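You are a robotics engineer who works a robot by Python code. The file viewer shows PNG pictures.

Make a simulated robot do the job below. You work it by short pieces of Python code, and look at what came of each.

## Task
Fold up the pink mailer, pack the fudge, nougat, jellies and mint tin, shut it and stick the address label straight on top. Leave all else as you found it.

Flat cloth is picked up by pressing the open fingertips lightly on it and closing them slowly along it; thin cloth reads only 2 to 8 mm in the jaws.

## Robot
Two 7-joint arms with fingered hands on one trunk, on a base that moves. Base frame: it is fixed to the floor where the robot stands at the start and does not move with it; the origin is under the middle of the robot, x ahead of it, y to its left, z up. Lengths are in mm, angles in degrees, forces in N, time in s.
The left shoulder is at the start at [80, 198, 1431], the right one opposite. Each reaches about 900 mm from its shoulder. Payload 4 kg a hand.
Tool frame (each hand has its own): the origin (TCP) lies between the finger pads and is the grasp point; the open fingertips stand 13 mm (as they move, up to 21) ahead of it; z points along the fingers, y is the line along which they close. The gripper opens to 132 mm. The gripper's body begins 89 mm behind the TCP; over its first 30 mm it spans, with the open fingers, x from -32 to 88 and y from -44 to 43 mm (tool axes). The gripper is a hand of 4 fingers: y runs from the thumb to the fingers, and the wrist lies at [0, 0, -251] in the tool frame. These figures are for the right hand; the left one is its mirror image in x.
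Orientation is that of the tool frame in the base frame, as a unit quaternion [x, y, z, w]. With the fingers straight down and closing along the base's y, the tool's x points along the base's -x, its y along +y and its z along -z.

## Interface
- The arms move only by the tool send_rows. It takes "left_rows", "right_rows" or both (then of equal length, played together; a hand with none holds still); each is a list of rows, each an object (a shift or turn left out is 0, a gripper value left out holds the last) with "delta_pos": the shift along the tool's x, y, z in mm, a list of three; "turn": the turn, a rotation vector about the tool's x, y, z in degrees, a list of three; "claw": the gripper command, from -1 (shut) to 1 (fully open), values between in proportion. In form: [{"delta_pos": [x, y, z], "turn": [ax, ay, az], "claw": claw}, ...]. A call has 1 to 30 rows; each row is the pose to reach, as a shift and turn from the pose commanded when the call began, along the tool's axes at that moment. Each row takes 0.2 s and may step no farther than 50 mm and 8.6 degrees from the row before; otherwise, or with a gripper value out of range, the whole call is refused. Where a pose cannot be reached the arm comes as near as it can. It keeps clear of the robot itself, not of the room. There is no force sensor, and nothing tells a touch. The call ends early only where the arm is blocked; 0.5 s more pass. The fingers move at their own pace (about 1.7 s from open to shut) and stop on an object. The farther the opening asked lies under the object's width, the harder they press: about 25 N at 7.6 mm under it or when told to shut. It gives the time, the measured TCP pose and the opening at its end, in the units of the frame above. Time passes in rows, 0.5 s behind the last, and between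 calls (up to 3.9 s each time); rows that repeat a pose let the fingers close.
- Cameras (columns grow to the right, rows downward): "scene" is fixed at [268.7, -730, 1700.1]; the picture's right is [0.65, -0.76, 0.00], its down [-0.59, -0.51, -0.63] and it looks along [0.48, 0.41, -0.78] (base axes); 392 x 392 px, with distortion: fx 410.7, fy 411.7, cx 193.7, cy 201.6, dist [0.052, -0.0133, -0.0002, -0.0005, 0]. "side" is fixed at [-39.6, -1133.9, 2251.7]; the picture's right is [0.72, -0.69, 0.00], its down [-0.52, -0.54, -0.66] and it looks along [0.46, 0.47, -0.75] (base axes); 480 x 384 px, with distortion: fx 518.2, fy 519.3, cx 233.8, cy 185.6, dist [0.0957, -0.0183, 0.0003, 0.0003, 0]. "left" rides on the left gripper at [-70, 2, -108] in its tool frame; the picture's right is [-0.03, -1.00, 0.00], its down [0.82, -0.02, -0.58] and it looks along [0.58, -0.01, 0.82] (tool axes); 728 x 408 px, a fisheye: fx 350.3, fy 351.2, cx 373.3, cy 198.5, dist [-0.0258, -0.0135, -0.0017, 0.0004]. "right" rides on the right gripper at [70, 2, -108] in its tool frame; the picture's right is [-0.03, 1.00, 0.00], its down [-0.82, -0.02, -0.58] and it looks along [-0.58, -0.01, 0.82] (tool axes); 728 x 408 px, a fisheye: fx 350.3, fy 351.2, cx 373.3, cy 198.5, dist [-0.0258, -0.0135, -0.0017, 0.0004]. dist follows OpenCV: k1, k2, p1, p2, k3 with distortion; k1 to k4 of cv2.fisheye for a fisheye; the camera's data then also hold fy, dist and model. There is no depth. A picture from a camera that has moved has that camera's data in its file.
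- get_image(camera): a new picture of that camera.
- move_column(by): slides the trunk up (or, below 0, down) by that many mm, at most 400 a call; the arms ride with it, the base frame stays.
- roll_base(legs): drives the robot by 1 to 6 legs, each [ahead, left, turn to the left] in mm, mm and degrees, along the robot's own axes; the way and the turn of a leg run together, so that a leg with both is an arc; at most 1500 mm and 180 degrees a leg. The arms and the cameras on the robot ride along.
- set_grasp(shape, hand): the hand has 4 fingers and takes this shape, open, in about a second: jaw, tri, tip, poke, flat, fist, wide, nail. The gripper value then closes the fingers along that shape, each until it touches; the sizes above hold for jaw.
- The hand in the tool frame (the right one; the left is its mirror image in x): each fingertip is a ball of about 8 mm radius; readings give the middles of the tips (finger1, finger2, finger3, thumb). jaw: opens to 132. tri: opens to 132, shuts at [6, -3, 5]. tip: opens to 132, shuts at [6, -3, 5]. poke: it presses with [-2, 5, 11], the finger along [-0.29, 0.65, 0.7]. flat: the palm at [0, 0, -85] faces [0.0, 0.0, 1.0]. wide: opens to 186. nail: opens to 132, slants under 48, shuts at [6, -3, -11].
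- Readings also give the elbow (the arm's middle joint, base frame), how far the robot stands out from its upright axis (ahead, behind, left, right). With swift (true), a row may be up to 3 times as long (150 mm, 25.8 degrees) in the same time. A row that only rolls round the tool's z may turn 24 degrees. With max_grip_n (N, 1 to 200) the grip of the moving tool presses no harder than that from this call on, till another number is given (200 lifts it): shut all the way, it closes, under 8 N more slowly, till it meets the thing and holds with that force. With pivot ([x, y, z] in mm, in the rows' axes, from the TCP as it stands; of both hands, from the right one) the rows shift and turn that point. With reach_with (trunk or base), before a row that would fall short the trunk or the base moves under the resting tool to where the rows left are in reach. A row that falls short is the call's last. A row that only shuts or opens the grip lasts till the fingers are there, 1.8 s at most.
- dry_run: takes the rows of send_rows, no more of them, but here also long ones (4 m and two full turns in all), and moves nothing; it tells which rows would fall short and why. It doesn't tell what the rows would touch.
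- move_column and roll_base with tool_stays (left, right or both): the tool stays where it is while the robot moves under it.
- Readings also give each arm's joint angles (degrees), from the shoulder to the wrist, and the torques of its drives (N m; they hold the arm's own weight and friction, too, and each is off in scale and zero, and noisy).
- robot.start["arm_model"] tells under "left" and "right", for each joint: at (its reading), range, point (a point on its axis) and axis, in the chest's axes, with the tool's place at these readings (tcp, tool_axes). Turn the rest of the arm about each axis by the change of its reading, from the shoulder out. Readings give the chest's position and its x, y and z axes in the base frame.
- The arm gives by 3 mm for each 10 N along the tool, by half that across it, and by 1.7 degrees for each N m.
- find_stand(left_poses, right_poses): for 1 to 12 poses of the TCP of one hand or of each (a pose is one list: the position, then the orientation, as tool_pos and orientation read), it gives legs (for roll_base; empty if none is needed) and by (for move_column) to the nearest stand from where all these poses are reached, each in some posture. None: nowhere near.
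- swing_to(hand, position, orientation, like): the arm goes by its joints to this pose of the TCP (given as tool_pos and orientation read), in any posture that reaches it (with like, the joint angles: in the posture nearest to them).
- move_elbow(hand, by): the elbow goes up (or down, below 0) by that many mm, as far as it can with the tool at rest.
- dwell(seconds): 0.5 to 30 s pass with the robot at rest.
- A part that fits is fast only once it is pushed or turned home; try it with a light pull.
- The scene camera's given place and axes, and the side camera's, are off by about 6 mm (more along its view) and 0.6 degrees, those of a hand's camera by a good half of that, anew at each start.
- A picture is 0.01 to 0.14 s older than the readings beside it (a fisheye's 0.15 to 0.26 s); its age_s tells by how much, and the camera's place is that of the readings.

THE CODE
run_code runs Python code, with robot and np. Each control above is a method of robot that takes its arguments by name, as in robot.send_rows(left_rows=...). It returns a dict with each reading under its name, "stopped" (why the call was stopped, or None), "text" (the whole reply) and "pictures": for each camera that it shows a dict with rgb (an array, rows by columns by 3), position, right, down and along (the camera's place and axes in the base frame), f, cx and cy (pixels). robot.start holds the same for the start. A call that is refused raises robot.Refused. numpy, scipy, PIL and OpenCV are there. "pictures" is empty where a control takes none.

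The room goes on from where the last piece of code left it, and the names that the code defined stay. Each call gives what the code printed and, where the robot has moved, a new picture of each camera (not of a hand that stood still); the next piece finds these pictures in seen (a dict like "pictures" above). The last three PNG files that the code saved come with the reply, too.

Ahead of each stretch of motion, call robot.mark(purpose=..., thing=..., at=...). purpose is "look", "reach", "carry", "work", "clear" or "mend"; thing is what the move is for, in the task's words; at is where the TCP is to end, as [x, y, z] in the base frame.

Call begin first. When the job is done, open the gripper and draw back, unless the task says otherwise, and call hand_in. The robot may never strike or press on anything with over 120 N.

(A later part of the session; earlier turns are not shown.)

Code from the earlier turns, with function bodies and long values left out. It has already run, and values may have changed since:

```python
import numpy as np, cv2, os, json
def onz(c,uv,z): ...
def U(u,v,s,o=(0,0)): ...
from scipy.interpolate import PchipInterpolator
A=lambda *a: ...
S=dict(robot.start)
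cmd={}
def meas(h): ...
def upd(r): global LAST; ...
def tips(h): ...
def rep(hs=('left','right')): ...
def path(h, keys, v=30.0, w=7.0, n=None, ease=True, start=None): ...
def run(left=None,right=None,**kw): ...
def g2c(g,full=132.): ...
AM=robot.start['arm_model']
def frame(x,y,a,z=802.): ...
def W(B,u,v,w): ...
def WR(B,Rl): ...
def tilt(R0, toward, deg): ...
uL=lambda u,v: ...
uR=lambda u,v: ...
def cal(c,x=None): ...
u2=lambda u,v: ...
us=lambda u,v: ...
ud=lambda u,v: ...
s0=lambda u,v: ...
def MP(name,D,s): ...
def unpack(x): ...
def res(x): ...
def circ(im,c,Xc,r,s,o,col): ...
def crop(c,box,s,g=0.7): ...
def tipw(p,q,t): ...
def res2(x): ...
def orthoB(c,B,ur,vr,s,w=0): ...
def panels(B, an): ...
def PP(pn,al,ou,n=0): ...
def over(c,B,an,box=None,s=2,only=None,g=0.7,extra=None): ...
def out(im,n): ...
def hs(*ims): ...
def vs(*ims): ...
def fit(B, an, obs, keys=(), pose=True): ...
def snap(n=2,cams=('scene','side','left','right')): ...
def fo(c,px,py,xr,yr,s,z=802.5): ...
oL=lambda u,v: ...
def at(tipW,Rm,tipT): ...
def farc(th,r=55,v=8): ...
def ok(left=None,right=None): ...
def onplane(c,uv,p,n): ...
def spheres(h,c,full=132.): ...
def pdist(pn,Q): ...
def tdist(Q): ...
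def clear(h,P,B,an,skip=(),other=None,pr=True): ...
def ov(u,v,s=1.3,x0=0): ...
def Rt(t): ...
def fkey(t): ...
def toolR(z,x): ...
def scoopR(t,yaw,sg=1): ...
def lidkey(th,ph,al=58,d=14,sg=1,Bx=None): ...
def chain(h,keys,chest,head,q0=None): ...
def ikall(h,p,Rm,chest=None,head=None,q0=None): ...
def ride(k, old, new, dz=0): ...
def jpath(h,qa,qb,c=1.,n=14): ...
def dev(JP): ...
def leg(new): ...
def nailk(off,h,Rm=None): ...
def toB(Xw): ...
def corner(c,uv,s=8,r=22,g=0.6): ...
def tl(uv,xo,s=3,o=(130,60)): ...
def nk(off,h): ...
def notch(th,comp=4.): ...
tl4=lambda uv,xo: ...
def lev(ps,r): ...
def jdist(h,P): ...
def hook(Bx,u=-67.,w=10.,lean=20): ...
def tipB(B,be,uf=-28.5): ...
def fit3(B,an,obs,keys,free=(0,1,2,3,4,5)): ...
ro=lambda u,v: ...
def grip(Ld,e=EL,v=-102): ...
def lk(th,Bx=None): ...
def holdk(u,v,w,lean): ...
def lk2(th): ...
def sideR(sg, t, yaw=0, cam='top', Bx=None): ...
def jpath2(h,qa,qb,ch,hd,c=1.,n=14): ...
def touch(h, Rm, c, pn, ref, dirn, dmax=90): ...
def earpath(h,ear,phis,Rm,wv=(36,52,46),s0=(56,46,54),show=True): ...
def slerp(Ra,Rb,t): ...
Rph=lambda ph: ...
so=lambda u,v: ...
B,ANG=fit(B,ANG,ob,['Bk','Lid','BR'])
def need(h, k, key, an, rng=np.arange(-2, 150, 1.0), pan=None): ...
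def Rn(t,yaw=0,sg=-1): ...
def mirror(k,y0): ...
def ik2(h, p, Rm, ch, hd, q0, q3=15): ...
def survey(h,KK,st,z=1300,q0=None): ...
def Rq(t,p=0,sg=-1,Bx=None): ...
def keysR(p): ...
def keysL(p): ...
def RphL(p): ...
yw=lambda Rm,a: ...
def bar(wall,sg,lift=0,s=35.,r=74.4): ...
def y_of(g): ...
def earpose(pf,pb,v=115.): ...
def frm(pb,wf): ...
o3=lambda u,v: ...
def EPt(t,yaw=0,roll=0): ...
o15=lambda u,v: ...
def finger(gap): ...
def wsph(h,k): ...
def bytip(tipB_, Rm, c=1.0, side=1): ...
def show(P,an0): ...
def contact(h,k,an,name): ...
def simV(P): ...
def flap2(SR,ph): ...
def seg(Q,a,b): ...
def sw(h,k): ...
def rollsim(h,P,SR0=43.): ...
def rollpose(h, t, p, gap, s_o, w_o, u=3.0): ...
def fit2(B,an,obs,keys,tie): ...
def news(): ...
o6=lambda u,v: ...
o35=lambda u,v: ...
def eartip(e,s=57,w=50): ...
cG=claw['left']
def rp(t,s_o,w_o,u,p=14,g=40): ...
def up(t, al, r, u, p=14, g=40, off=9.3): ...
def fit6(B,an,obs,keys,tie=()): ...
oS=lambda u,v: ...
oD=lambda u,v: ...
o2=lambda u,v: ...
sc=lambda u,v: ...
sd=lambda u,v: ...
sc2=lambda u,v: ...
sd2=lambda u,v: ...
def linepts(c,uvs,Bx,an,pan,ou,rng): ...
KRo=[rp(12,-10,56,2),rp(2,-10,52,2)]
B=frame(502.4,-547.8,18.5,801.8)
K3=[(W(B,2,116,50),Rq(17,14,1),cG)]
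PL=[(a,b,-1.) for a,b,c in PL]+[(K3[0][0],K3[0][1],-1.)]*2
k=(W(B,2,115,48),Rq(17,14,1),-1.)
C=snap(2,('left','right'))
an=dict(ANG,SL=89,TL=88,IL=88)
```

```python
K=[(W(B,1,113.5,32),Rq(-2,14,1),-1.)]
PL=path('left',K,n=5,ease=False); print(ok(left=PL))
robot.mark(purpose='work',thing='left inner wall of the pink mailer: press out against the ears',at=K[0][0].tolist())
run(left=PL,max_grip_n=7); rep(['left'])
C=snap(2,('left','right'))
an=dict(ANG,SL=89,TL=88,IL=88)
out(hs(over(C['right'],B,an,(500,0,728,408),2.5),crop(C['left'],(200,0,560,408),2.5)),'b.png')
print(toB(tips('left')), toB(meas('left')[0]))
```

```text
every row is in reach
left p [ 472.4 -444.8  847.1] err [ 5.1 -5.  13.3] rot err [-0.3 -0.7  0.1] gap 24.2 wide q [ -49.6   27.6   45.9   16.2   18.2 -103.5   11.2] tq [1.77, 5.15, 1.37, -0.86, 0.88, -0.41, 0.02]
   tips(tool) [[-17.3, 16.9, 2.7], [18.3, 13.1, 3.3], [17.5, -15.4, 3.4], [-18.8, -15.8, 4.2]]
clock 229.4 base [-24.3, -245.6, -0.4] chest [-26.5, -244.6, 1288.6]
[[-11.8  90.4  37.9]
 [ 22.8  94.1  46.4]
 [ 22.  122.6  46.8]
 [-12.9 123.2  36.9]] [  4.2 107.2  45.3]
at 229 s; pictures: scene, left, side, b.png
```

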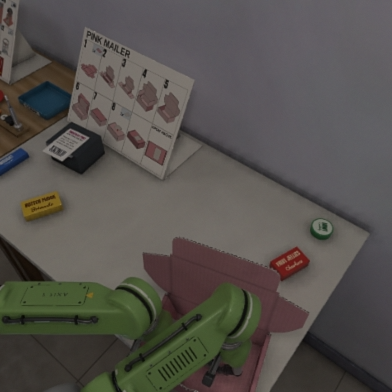

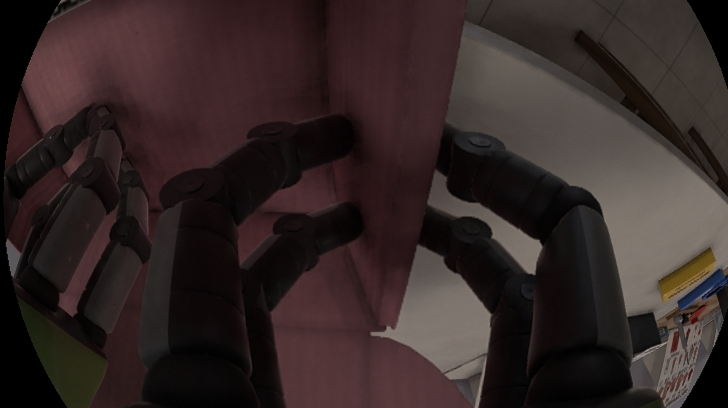

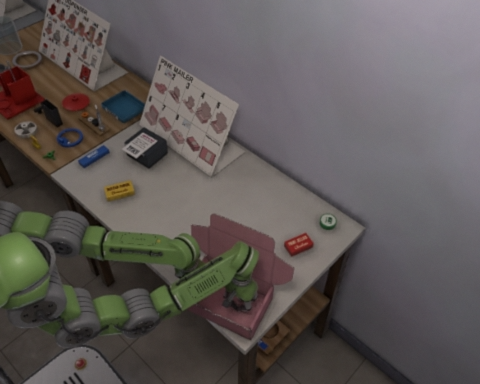

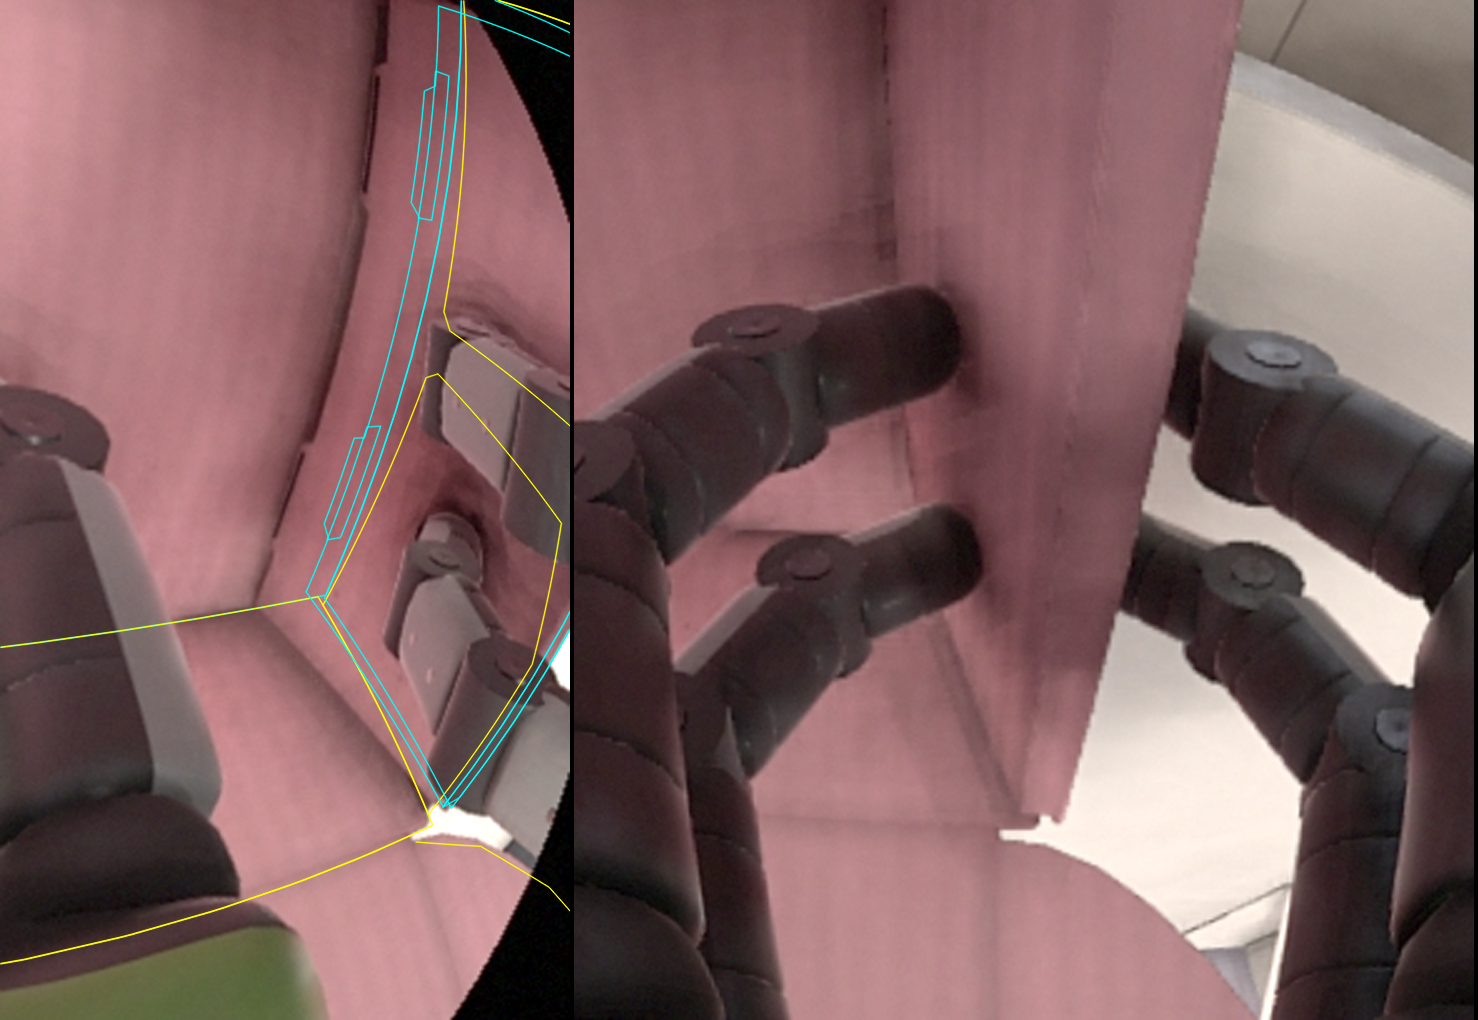

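```python
k0=(W(B,2,113.5,42),Rq(-1,14,1),-1.)
K=[(W(B,1.5,114.5,46),Rq(18,14,1),-1.)]
PL=[k0,k0]+path('left',K,n=5,ease=False,start=k0)+[K[0]]
run(left=PL,max_grip_n=40); rep(['left'])
C=snap(2,('left','right'))
an=dict(ANG,SL=90,TL=90,IL=90)
out(hs(over(C['right'],B,an,(500,0,728,408),2.5),crop(C['right'],(500,0,728,408),2.5),crop(C['left'],(200,0,500,408),2.5)),'b.png')
print(toB(tips('left')), toB(meas('left')[0]))
```

```text
left p [ 469.4 -440.   846.7] err [ 1.9 -1.3 -1.1] rot err [ 0.8  0.2 -0.2] gap 19.8 wide q [-45.7   1.3  61.8  34.4  21.2 -90.7   3.6] tq [1.32, 14.1, 10.76, 6.1, 0.02, 0.47, 0.39]
   tips(tool) [[-18.3, 8.6, 0.5], [18.3, 11.4, 2.7], [18.0, -8.9, 1.8], [-17.7, -11.1, 1.7]]
clock 231.9 base [-24.4, -245.6, -0.4] chest [-23.6, -244.8, 1289.1]
[[-14.8 103.1  42.7]
 [ 21.3 102.3  50. ]
 [ 20.8 121.9  44.8]
 [-13.8 121.6  35.9]] [  2.9 112.7  44.9]
at 232 s; pictures: scene, left, side, b.png
```

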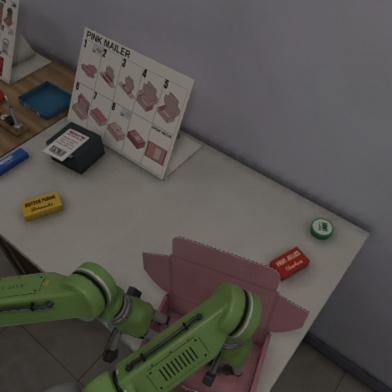

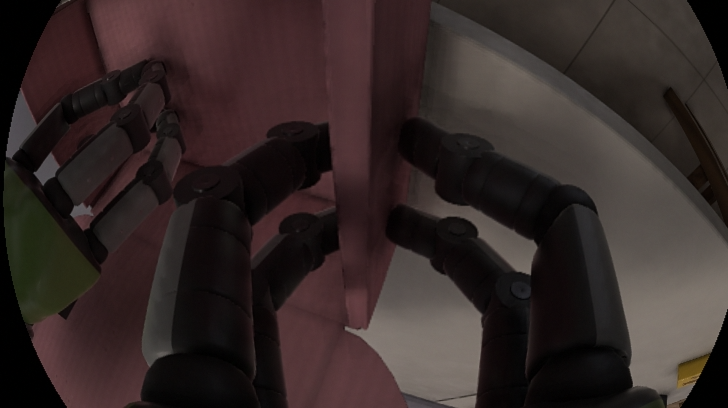

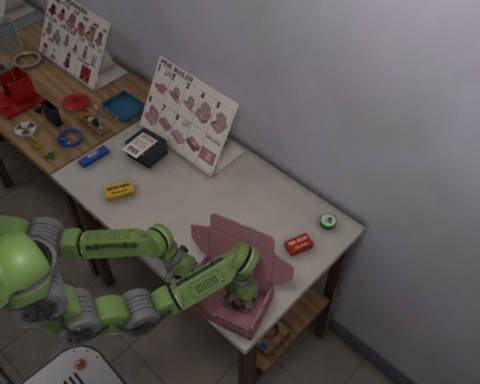

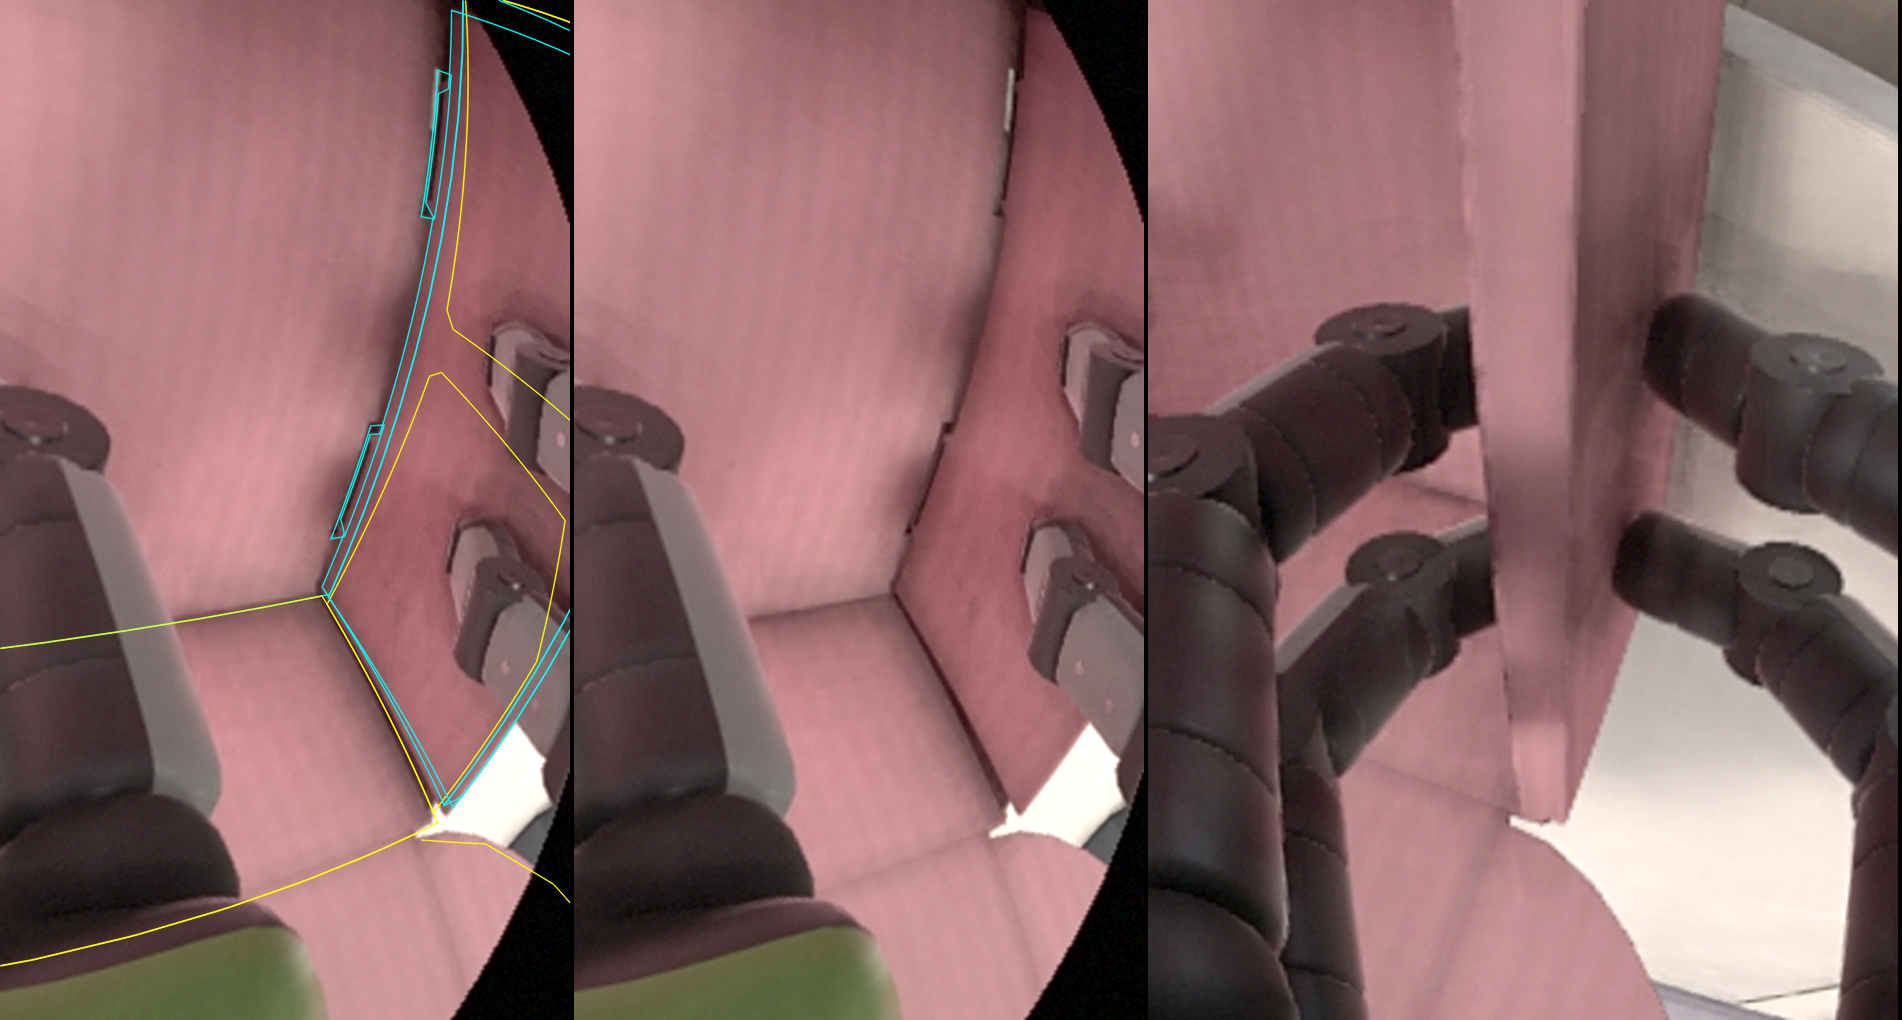

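```python
K=[(W(B,2,114,35),Rq(-4,14,1),-1.)]
PL=path('left',K,n=5,ease=False)+[K[0]]; print(ok(left=PL))
robot.mark(purpose='work',thing='left wall of the pink mailer: press its tabs home',at=K[0][0].tolist())
run(left=PL); rep(['left']); news()
C=snap(2,('left','right'))
out(hs(over(C['right'],B,an,(500,0,728,408),2.5),crop(C['right'],(500,0,728,408),2.5),crop(C['left'],(200,0,500,408),2.5)),'b.png')
print(toB(tips('left')), toB(meas('left')[0]))
```

```text
every row is in reach
left p [ 471.3 -441.6  846. ] err [ 3.2 -2.5  9.2] rot err [-0.1 -0.1  0.3] gap 19.9 wide q [ -49.6   30.9   42.3   16.    19.2 -106.3   12.2] tq [1.26, 10.57, 5.25, 1.46, 0.6, 0.25, 0.1]
   tips(tool) [[-17.8, 8.3, -1.0], [17.8, 7.0, -0.1], [18.2, -11.9, 1.8], [-17.7, -11.1, 1.7]]
clock 233.3 base [-24.4, -245.5, -0.4] chest [-26.1, -245.1, 1285.4]
[]
[[-13.3 102.4  40.3]
 [ 21.5 103.4  48.1]
 [ 22.2 122.4  47.7]
 [-12.6 122.   39. ]] [  4.2 110.6  44.2]
at 233 s; pictures: scene, left, side, b.png
```

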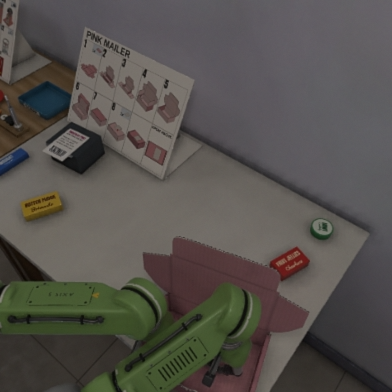

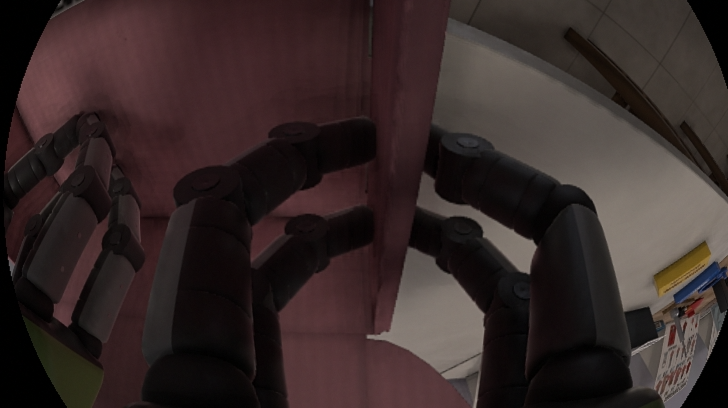

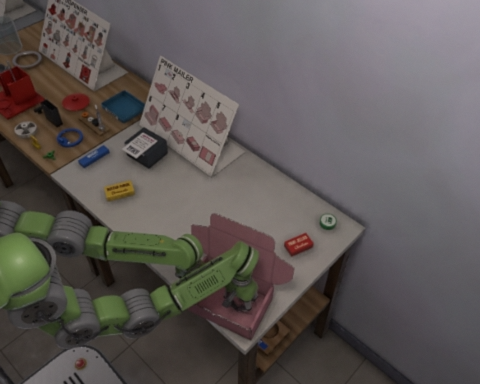

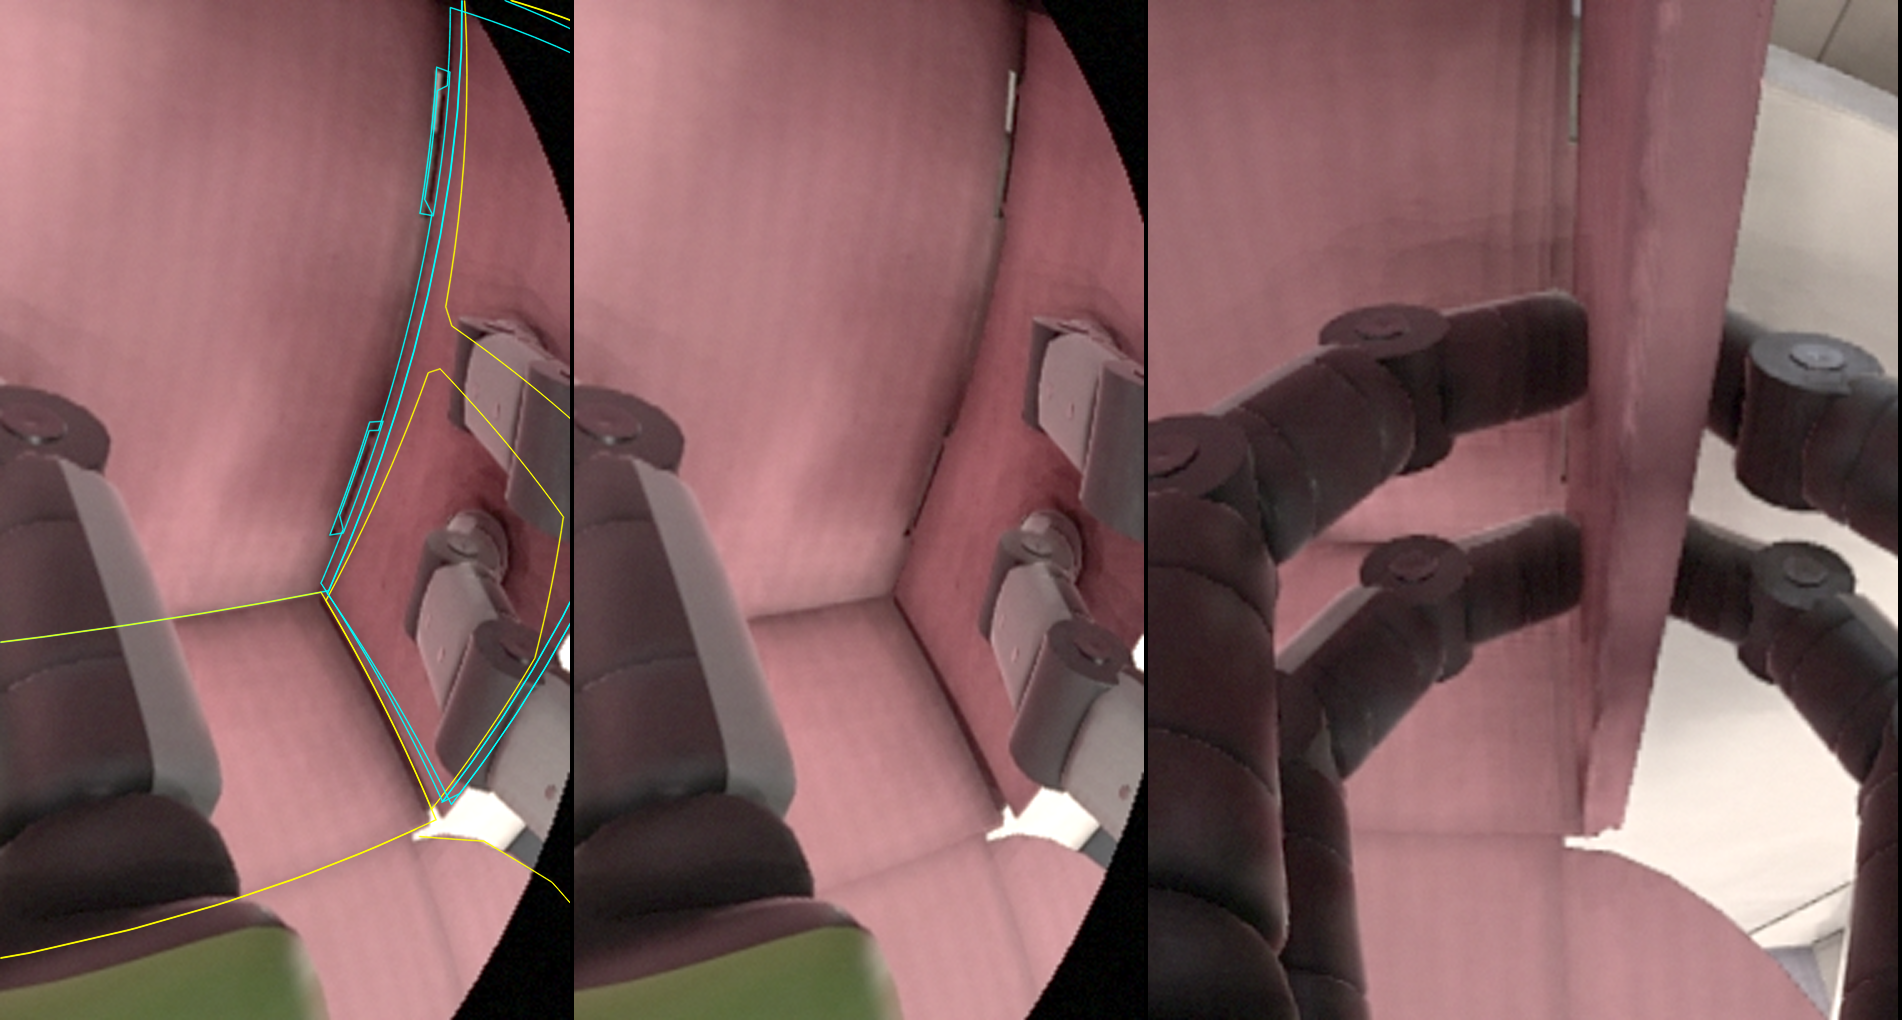

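```python
print(LAST['text'][:1500])
for h in('left','right'): print(h,np.round(AM[h]['point']),AM[h]['range'])
def flapk(h,Bx,D,L,al=20,a=100,o=36,Bk=88,extra=0):
    k='L' if h=='left' else 'R'
    pn=panels(Bx,{**ANG,'Bk':Bk,'Lid':L,'D'+k:D})['D'+k]; e1,e2,e3=pn[1:4]
    p=PP(pn,a,o,-1.25)
    if extra:
        c,s=np.cos(np.radians(extra)),np.sin(np.radians(extra)); e2=c*e2+s*e3
    c,s=np.cos(np.radians(al)),np.sin(np.radians(al)); z=-c*e1-s*e2; x=c*e2-s*e1
    return p,toolR(z,x*(1 if h=='right' else -1))
Bn=frame(640,-280,0,801.8)
for st,z in(((-24,-245,0),1400),((100,-280,0),1400),((170,-280,0),1430)):
    print(st,z)
    for h in('left','right'):
        KK=[('D%d L%d'%(D,L),)+flapk(h,Bn,D,L,extra=D/8) for D,L in((0,0),(50,0),(97,0),(97,25),(97,50))]
        survey(h,KK,st,z,np.array([-10,-10,30,80,60,-135,-40.]))
```

```text
clock: 233.3
left_tool_pos: [471.3, -441.6, 846.0]
left_orientation: [0.979, 0.158, 0.115, -0.053]
left_finger_gap: 19.9
left_shape: wide
left_fingertips: [[-17.8, 8.3, -1.0], [17.8, 7.0, -0.1], [18.2, -11.9, 1.8], [-17.7, -11.1, 1.7]]
left_joint angles: [-49.6, 30.9, 42.3, 16.0, 19.2, -106.3, 12.2]
left_joint torques: [1.26, 10.57, 5.25, 1.46, 0.6, 0.25, 0.1]
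left_elbow: [221.3, -243.6, 1127.2]
right_tool_pos: [524.7, -586.7, 816.8]
right_orientation: [-0.13, 0.991, 0.009, 0.007]
right_finger_gap: 0.2
right_shape: jaw
right_fingertips: [[18.5, 6.0, 4.7], [-17.7, 6.6, 4.5], [-18.0, -3.2, 4.7], [18.5, -2.4, 3.8]]
right_joint angles: [17.5, 15.7, 27.1, 61.9, 49.5, -131.8, -74.0]
right_joint torques: [1.16, 7.54, 5.03, 2.42, 0.2, 0.26, -0.08]
right_elbow: [233.7, -498.1, 1027.6]
left joints allow a turn about the tool's z of: [180.0, -160.0]
trunk travel left (down, up): [-697.0, 143.0]
robot x, y, heading: [-24.4, -245.5, -0.4]
stands out: [605.0, 275.0, 293.0, 405.0]
chest position: [-26.1, -245.1, 1285.4]
chest axes: [[1.0, -0.0031, 0.0005], [0.0031, 1.0, 0.0002], [-0.0005, -0.0002, 1.0]]
left [[  78.  199.  100.]
 [  78.  199.    0.]
 [ 103.  184. -165.]
 [ 200.  129. -296.]
 [ 290.   77. -289.]
 [ 455.  -17. -206.]
 [ 455.  -17. -276.]] [[-107.0, 107.0], [-66.0, 124.0], [-26.0, 95.0], [2.0, 147.0], [-164.0, 164.0], [-164.0, 164.0], [-172.0, 172.0]]
right [[  78. -196.  100.]
 [  78. -196.    0.]
 [ -28. -160. -125.]
 [  66. -193. -266.]
 [ 165. -226. -270.]
 [ 351. -290. -206.]
 [ 352. -290. -276.]] [[-107.0, 107.0], [-66.0, 124.0], [-26.0, 95.0], [2.0, 147.0], [-164.0, 164.0], [-164.0, 164.0], [-172.0, 172.0]]
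(-24, -245, 0) 1400
   l D0 L0 [  -1   74  -12   19   48  -93 -154] ERR 45
   l D50 L0 [ -5  42  15  39  39 -97 -89] 
   l D97 L0 [-16  42  15  39  19 -98 -25] 
   l D97 L25 [-20  13  15  75   0 -78 -25] 
   l D97 L50 [-25  -1  15  70 -47 -41   2] 
   r D0 L0 [   6   74  -12   19   48  -95 -159] ERR 47
   r D50 L0 [  2  42  15  40  42 -99 -95] 
   r D97 L0 [  -9   38   15   47   23 -101  -31] 
   r D97 L25 [-11   9  15  80   6 -76 -35] 
   r D97 L50 [-14  -6  15  76 -39 -32 -15] 
(100, -280, 0) 1400
   l D0 L0 [   3   35   15   51   68 -131 -131] 
   l D50 L0 [  -2   16   15   84   54 -125  -74] 
   l D97 L0 [ -16   16   15   85   34 -126  -14] 
   l D97 L25 [-22  -9  15 103   3 -86 -23] 
   l D97 L50 [-30 -23  15  93 -48 -46   7] 
   r D0 L0 [   3   35   15   51   68 -131 -131] 
   r D50 L0 [  -2   16   15   84   54 -125  -75] 
   r D97 L0 [ -15   16   15   85   34 -126  -15] 
   r D97 L25 [-22  -9  15 103   4 -86 -23] 
   r D97 L50 [-30 -23  15  93 -48 -46   6] 
(170, -280, 0) 1430
   l D0 L0 [   4   20   15   72   75 -140 -123] 
   l D50 L0 [  -3    3   15   98   54 -124  -74] 
   l D97 L0 [ -18    3   15   98   33 -126  -12] 
   l D97 L25 [-28 -21  15 109  -2 -82 -16] 
   l D97 L50 [-41 -32  15  93 -56 -54  26] 
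   r D0 L0 [   4   20   15   72   75 -140 -123] 
   r D50 L0 [  -3    3   15   98   54 -124  -74] 
   r D97 L0 [ -18    3   15   98   33 -126  -12] 
   r D97 L25 [-27 -21  15 109  -2 -82 -17] 
   r D97 L50 [-40 -32  15  93 -57 -53  26]
at 233 s; pictures: none, as the robot has not moved
```

```python
ANG.update(SL=90,TL=90,IL=90,BL=90,FL=90,F=86,Bk=86)
B0=B; Bn=frame(640,-280,0,801.8)
pm,Rm=meas('left'); pl=toB(pm)+A(0,0.5,0.3); Rl=B0[1].T@cmd['left'][1]
pr=toB(cmd['right'][0]); Rr_=B0[1].T@cmd['right'][1]
Rtop=B0[1].T@Rq(0,3)
def Bt(t): return frame(502.4+(640-502.4)*t,-547.8+(-280+547.8)*t,18.5*(1-t),801.8)
N=14; s=np.arange(1,N+1)/N; ts=np.clip((s-0.12)/0.88,0,1); ts=ts*ts*(3-2*ts)
fr=PchipInterpolator([0,0.15,0.55,0.8,1],np.array([pr,A(6,-44,28),A(4,-62,88),A(2,-100,101),A(2,-112,94)]))
PL=[];PR=[];cl=[]
for si,ti in zip(s,ts):
    Bx=Bt(ti); PL.append((W(Bx,*pl),Bx[1]@Rl,-1.)); PR.append((W(Bx,*fr(si)),Bx[1]@slerp(Rr_,Rtop,si),-1.))
    cl+=clear('right',PR[-1:],Bx,ANG,other=PL[-1:],pr=False)
print(cl); print(ok(left=PL,right=PR)); print(max(np.linalg.norm(a[0]-b[0]) for P in(PL,PR) for a,b in zip(P,P[1:])))
```

```text
['base:3', 'base:13', 'IR:20', 'IR:24', 'Lid:27', 'Lid:29', 'Lid:30', 'IR:30', 'IR:24', 'TR:17', 'TR:14', 'TR:13', 'TR:11', 'TR:7']
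every row is in reach
39.12329723156035
at 233 s; pictures: scene, side
```

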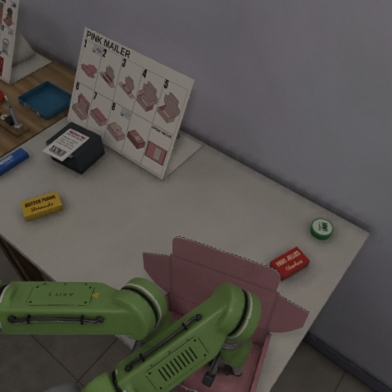

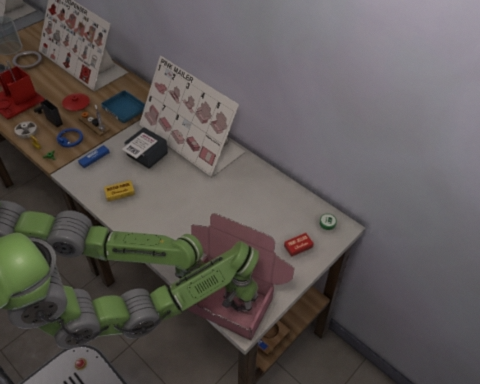

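```python
robot.mark(purpose='carry',thing='pink mailer, to the middle of the table',at=PL[-1][0].tolist())
run(left=PL,right=PR,max_grip_n=30); rep()
B=Bn
C=snap(2)
out(over(C['right'],B,ANG,s=2),'b.png')
out(hs(over(C['scene'],B,ANG,(0,130,270,330),3.5),over(C['side'],B,ANG,(90,140,270,290),5)),'a.png')
out(over(C['left'],B,ANG,s=2),'c.png')
```

```text
left p [ 646.  -170.1  846.1] err [ 1.8 -1.2 -0.2] rot err [-0.2  0.2  0.1] gap 19.7 wide q [-14.6  23.7  45.   25.6  22.8 -98.1 -45.4] tq [1.29, 15.33, 9.08, 4.49, 0.15, -0.01, 0.14]
   tips(tool) [[-17.5, 8.1, 0.4], [17.8, 7.0, -0.1], [18.6, -11.1, 2.5], [-19.0, -10.7, 2.0]]
right p [ 642.4 -392.8  895.3] err [ 0.4 -0.8 -0.5] rot err [0.2 0.  0.1] gap 0.2 jaw q [  -5.1   37.1   26.4   40.6   44.2 -125.7  -40.8] tq [0.79, 17.63, 12.13, 7.09, 0.13, 0.05, -0.07]
   tips(tool) [[18.5, 6.0, 4.7], [-17.7, 6.6, 4.5], [-18.0, -3.2, 4.7], [18.9, -2.5, 5.2]]
clock 237.2 base [-24.3, -245.6, -0.4] chest [-19.7, -244.9, 1286.0]
at 237 s; pictures: scene, right, left, side, b.png, a.png, c.png
```

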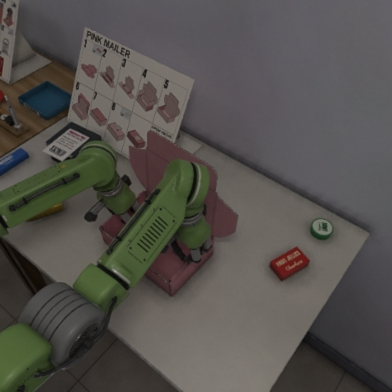

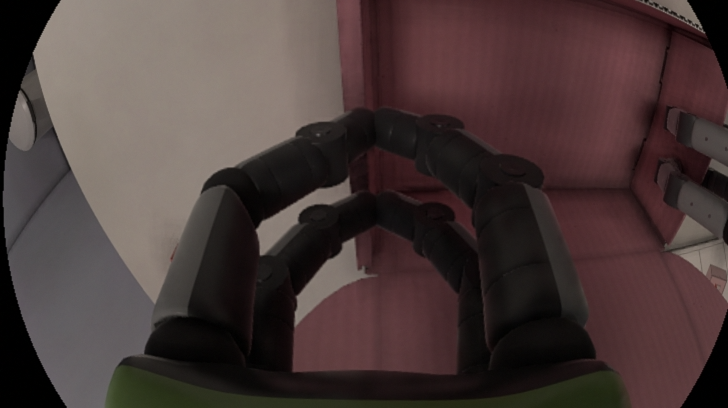

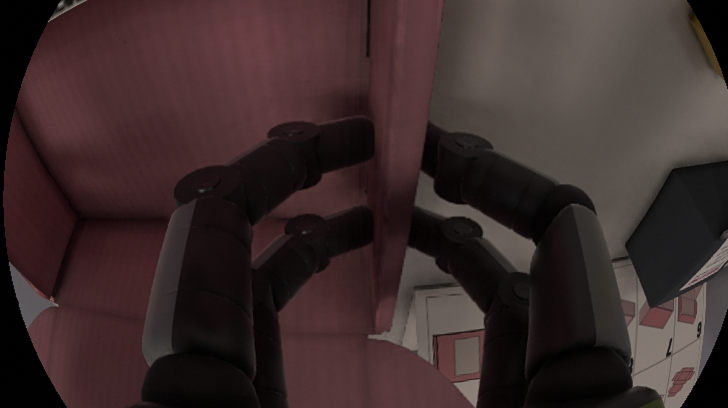

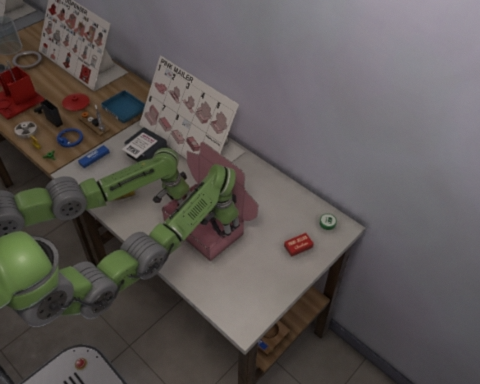

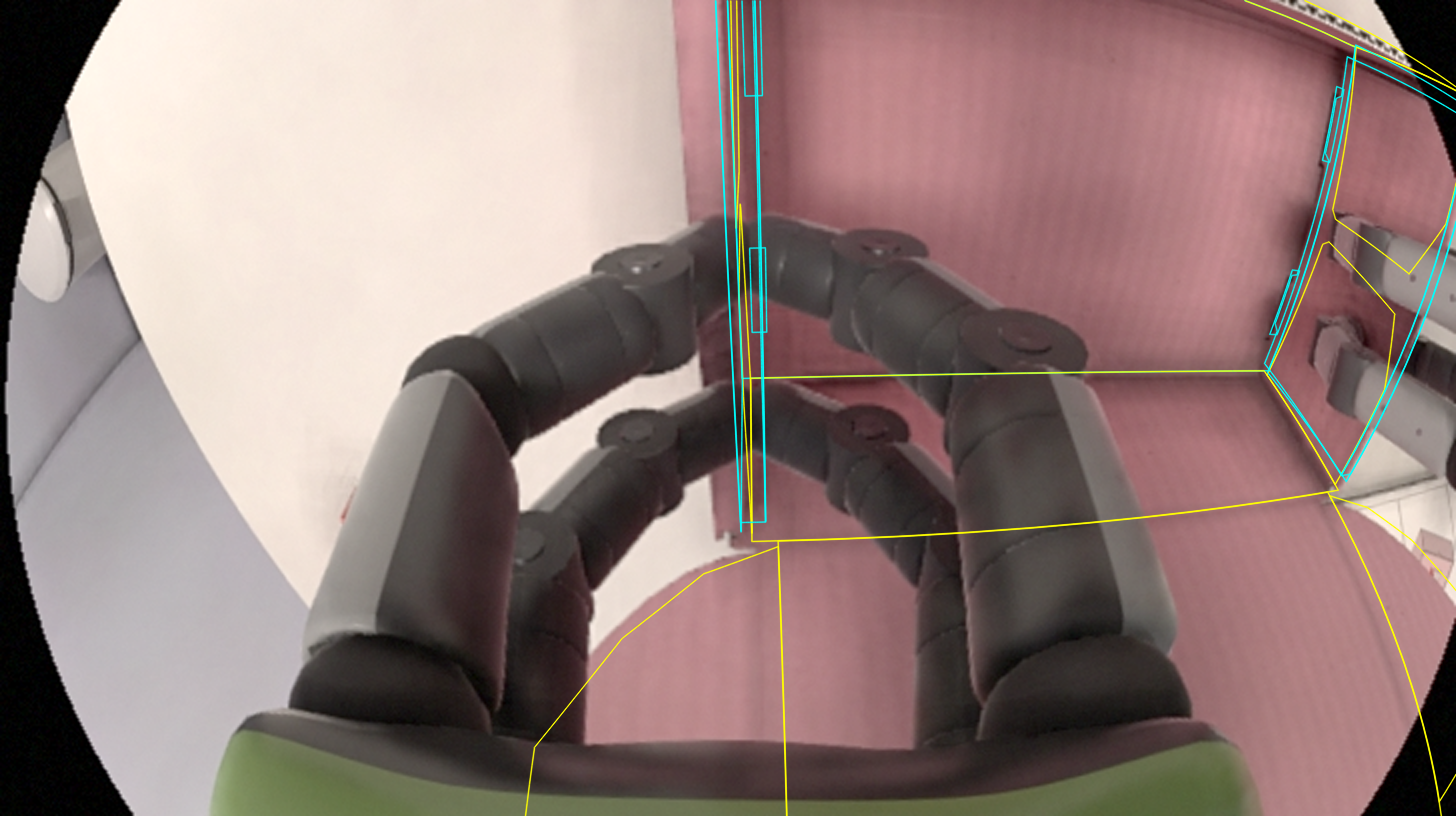

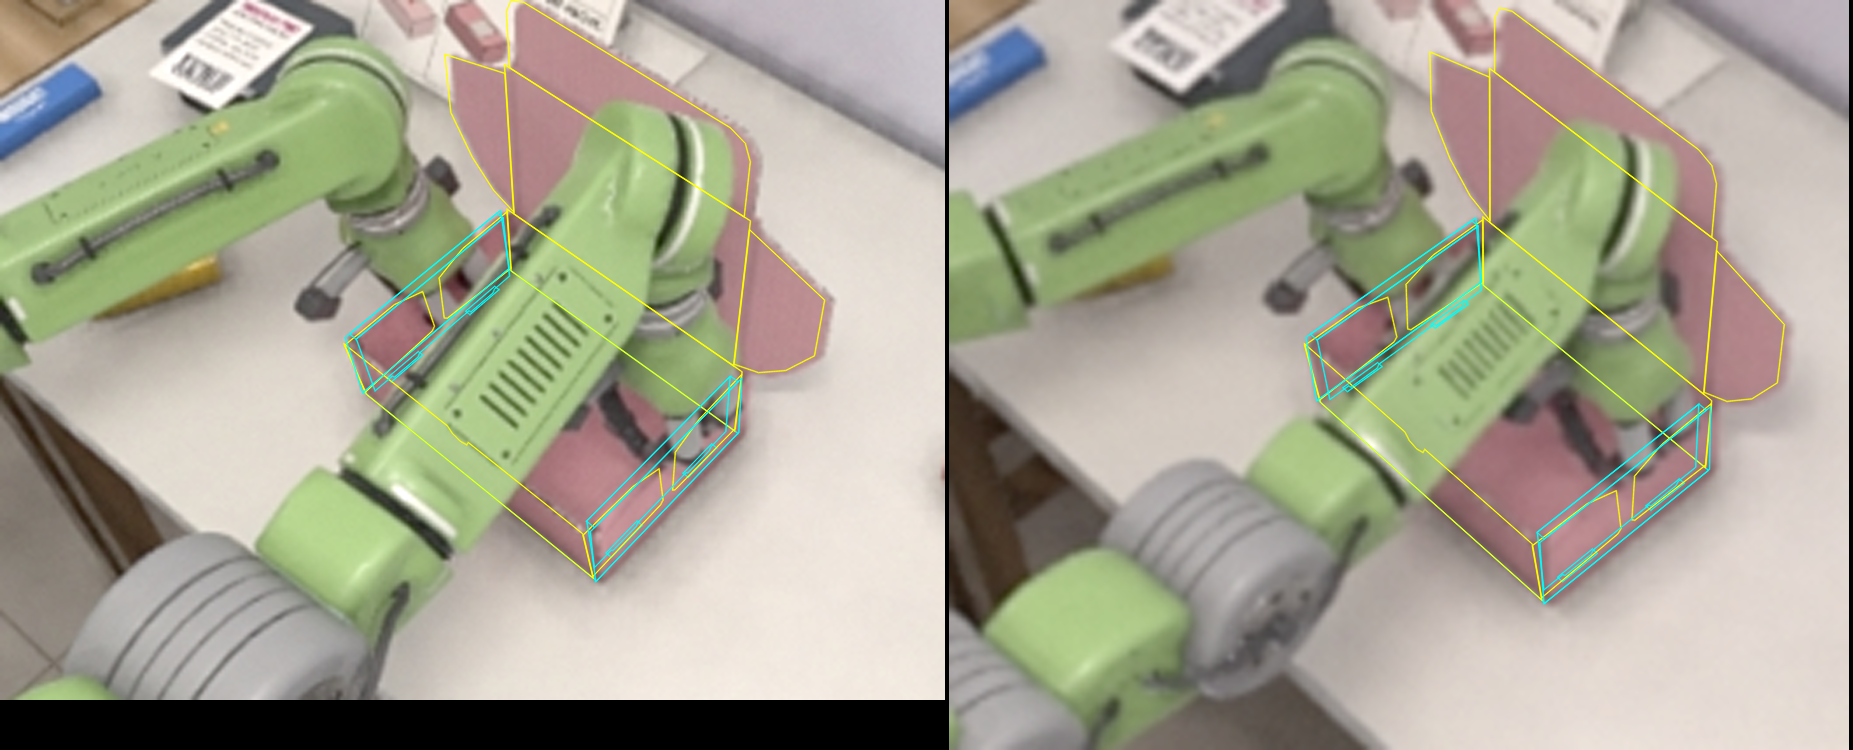

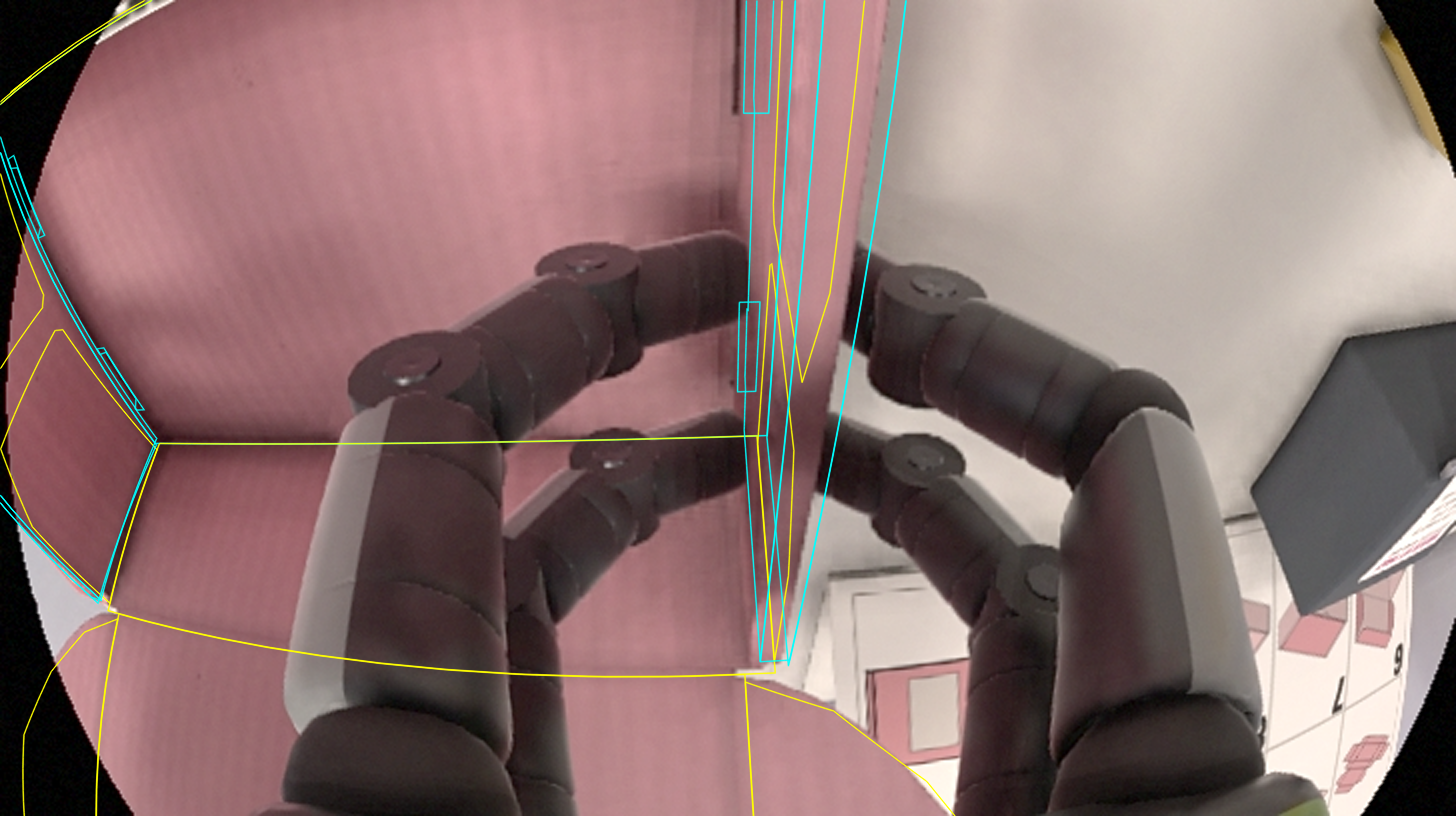

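```python
sc3=lambda u,v: U(u,v,3.5,(0,130)); sd3=lambda u,v: U(u-949,v,5,(90,140))
obs=[(C['right'],o2(1266,374),'base',110,76.5),(C['right'],o2(1343,499),'Bk',115,71.5),(C['right'],o2(730,548),'Bk',-115,71.5),(C['right'],o2(757,553),'Lid',-107.5,1),
     (C['left'],o2(735,675),'Lid',107.5,1),(C['left'],o2(155,443),'base',-110,76.5),(C['left'],o2(733,114),'base',109,-25),
     (C['scene'],sc3(832,298),'DR',121,61.5),(C['scene'],sc3(448,55),'DL',121,61.5),(C['side'],sd3(1792,325),'DR',121,61.5),(C['side'],sd3(1433,52),'DL',121,61.5),
     (C['right'],o2(716,538),'SR',77.5,71)]
B2,an=fit(B,ANG,obs,keys=('Bk','SR'))
out(over(C['right'],B2,an,s=2),'b.png')
for uv in [(673,0),(690,200),(714,500),(722,0),(727,120),(745,480)]:
    print(uv,(onz(cal(C['right']),o2(*uv),801.8+71)-B2[0])@B2[1])
for uv in [(885,0),(850,280),(815,520),(790,0),(785,200),(770,520)]:
    print(uv,(onz(cal(C['left']),o2(*uv),801.8+71)-B2[0])@B2[1])
print((tips('right')-B2[0])@B2[1]); print((tips('left')-B2[0])@B2[1])
```

```text
fit [ 641.  -282.9    0.3] {'Bk': 85.2, 'SR': 86.3} res [7.  6.  6.6 6.4 2.4 4.9 2.6 0.2 0.7 0.5 0.4 1.5]
(673, 0) [ -63.  -122.3   71. ]
(690, 200) [ -22.4 -121.7   71. ]
(714, 500) [  62.7 -122.1   71. ]
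(722, 0) [ -62.5 -113.6   71. ]
(727, 120) [ -38.8 -113.6   71. ]
(745, 480) [  55.3 -113.5   71. ]
(885, 0) [-69.7 119.4  71. ]
(850, 280) [-38.7 119.5  71. ]
(815, 520) [  9.3 120.1  71. ]
(790, 0) [-69.3 111.4  71. ]
(785, 200) [-48.9 111.9  71. ]
(770, 520) [  8.7 112.9  71. ]
[[ -17.4 -103.8   87.9]
 [  18.8 -103.3   90. ]
 [  19.1 -113.1   89.7]
 [ -17.8 -112.3   87.3]]
[[-11.4 105.   39.2]
 [ 22.8 105.4  48.2]
 [ 24.3 123.7  47. ]
 [-12.4 123.9  38.5]]
at 237 s; pictures: b.png
```

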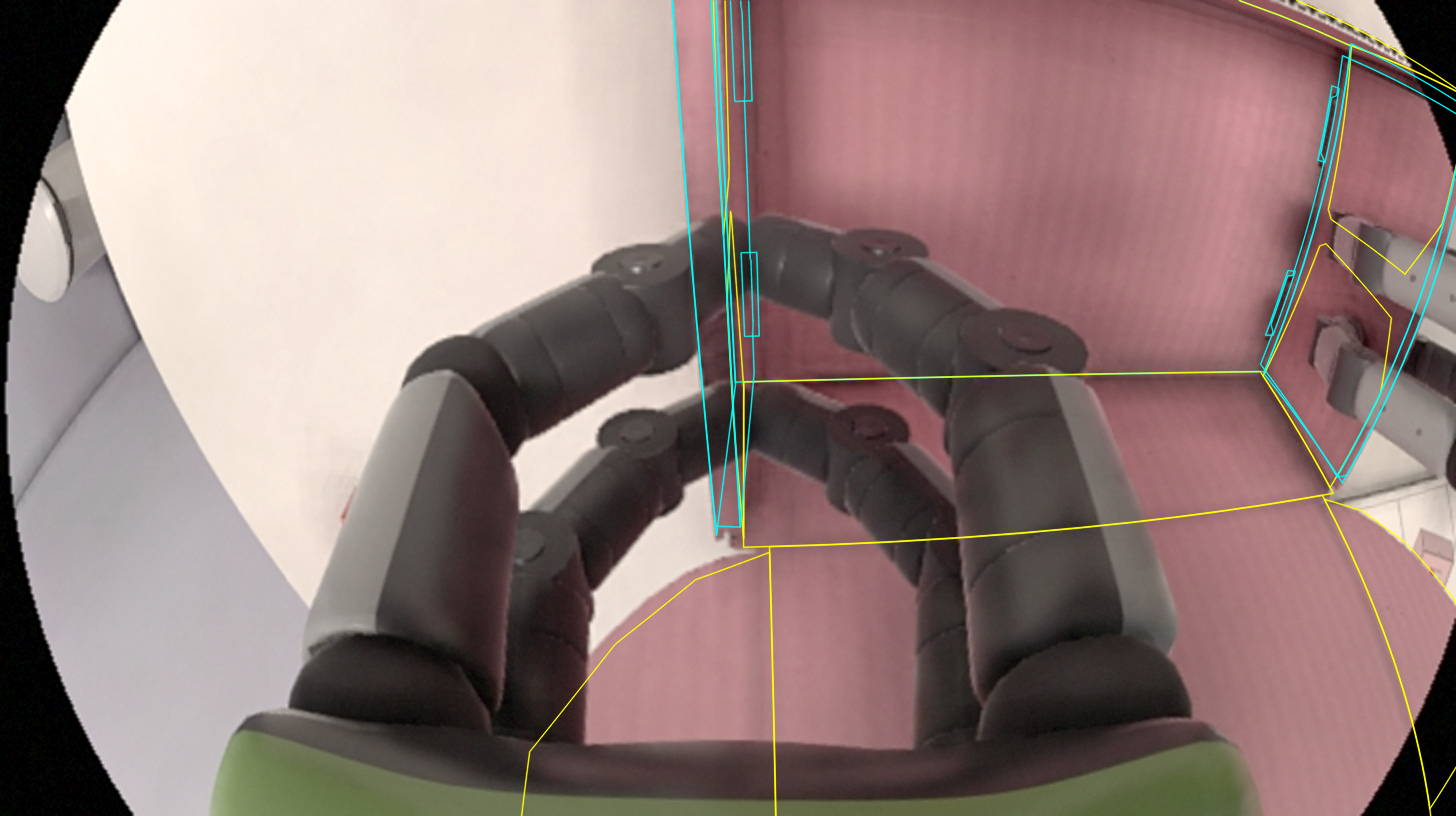

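```python
B=B2; ANG.update(Bk=85.5,SR=87)
Rr=Rq(0,0.5)
KR=[(W(B,1,-118,89),Rr,-1.),(W(B,1,-118.3,75),Rr,-1.)]
PR=path('right',KR,n=4,ease=False)
robot.mark(purpose='work',thing='top of the right side wall of the pink mailer: press home',at=KR[-1][0].tolist())
run(right=PR); rep(['right'])
c28=g2c(30,186.)
pl,Rl=cmd['left']
robot.mark(purpose='clear',thing='left side wall of the pink mailer',at=W(B,2,116,96).tolist())
run(left=[(pl,Rl,c28)]); rep(['left']); print(np.round(toB(tips('left')),1))
tl=np.array(S['left_fingertips'])
assert tl[:2,1].mean()-tl[2:,1].mean()>38
C=snap(2,('left','right'))
out(over(C['right'],B,ANG,s=2),'b.png'); out(crop(C['left'],(0,0,728,408),2),'c.png')
```

```text
right p [ 644.5 -402.4  887. ] err [ 1.9 -1.2 10.2] rot err [ 0.1 -0.3  0.3] gap 0.2 jaw q [  -4.2   42.3   21.8   36.1   43.  -123.5  -43.6] tq [2.23, 8.36, 3.52, 1.43, -0.29, 0.38, -0.14]
   tips(tool) [[18.2, 5.5, 4.1], [-17.7, 6.6, 4.5], [-18.0, -3.2, 4.7], [19.3, -4.1, 5.3]]
clock 238.5 base [-24.4, -245.6, -0.4] chest [-24.1, -244.1, 1287.1]
left p [ 645.6 -171.1  847. ] err [ 1.4 -2.2  0.7] rot err [-0.1  0.1  0.1] gap 29.1 wide q [-14.6  24.7  43.9  25.1  22.5 -97.5 -45.5] tq [0.91, 15.39, 9.24, 4.2, 0.08, 0.09, 0.15]
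   tips(tool) [[-18.4, 22.4, 5.0], [18.4, 21.9, 5.5], [18.2, -21.3, 4.5], [-19.0, -22.8, 5.3]]
clock 240.6 base [-24.3, -245.6, -0.4] chest [-24.3, -243.8, 1286.9]
[[-11.6  90.1  34.4]
 [ 24.3  89.9  42.8]
 [ 24.  133.   46.7]
 [-12.  135.2  37.1]]
at 241 s; pictures: scene, right, left, side, b.png, c.png
```

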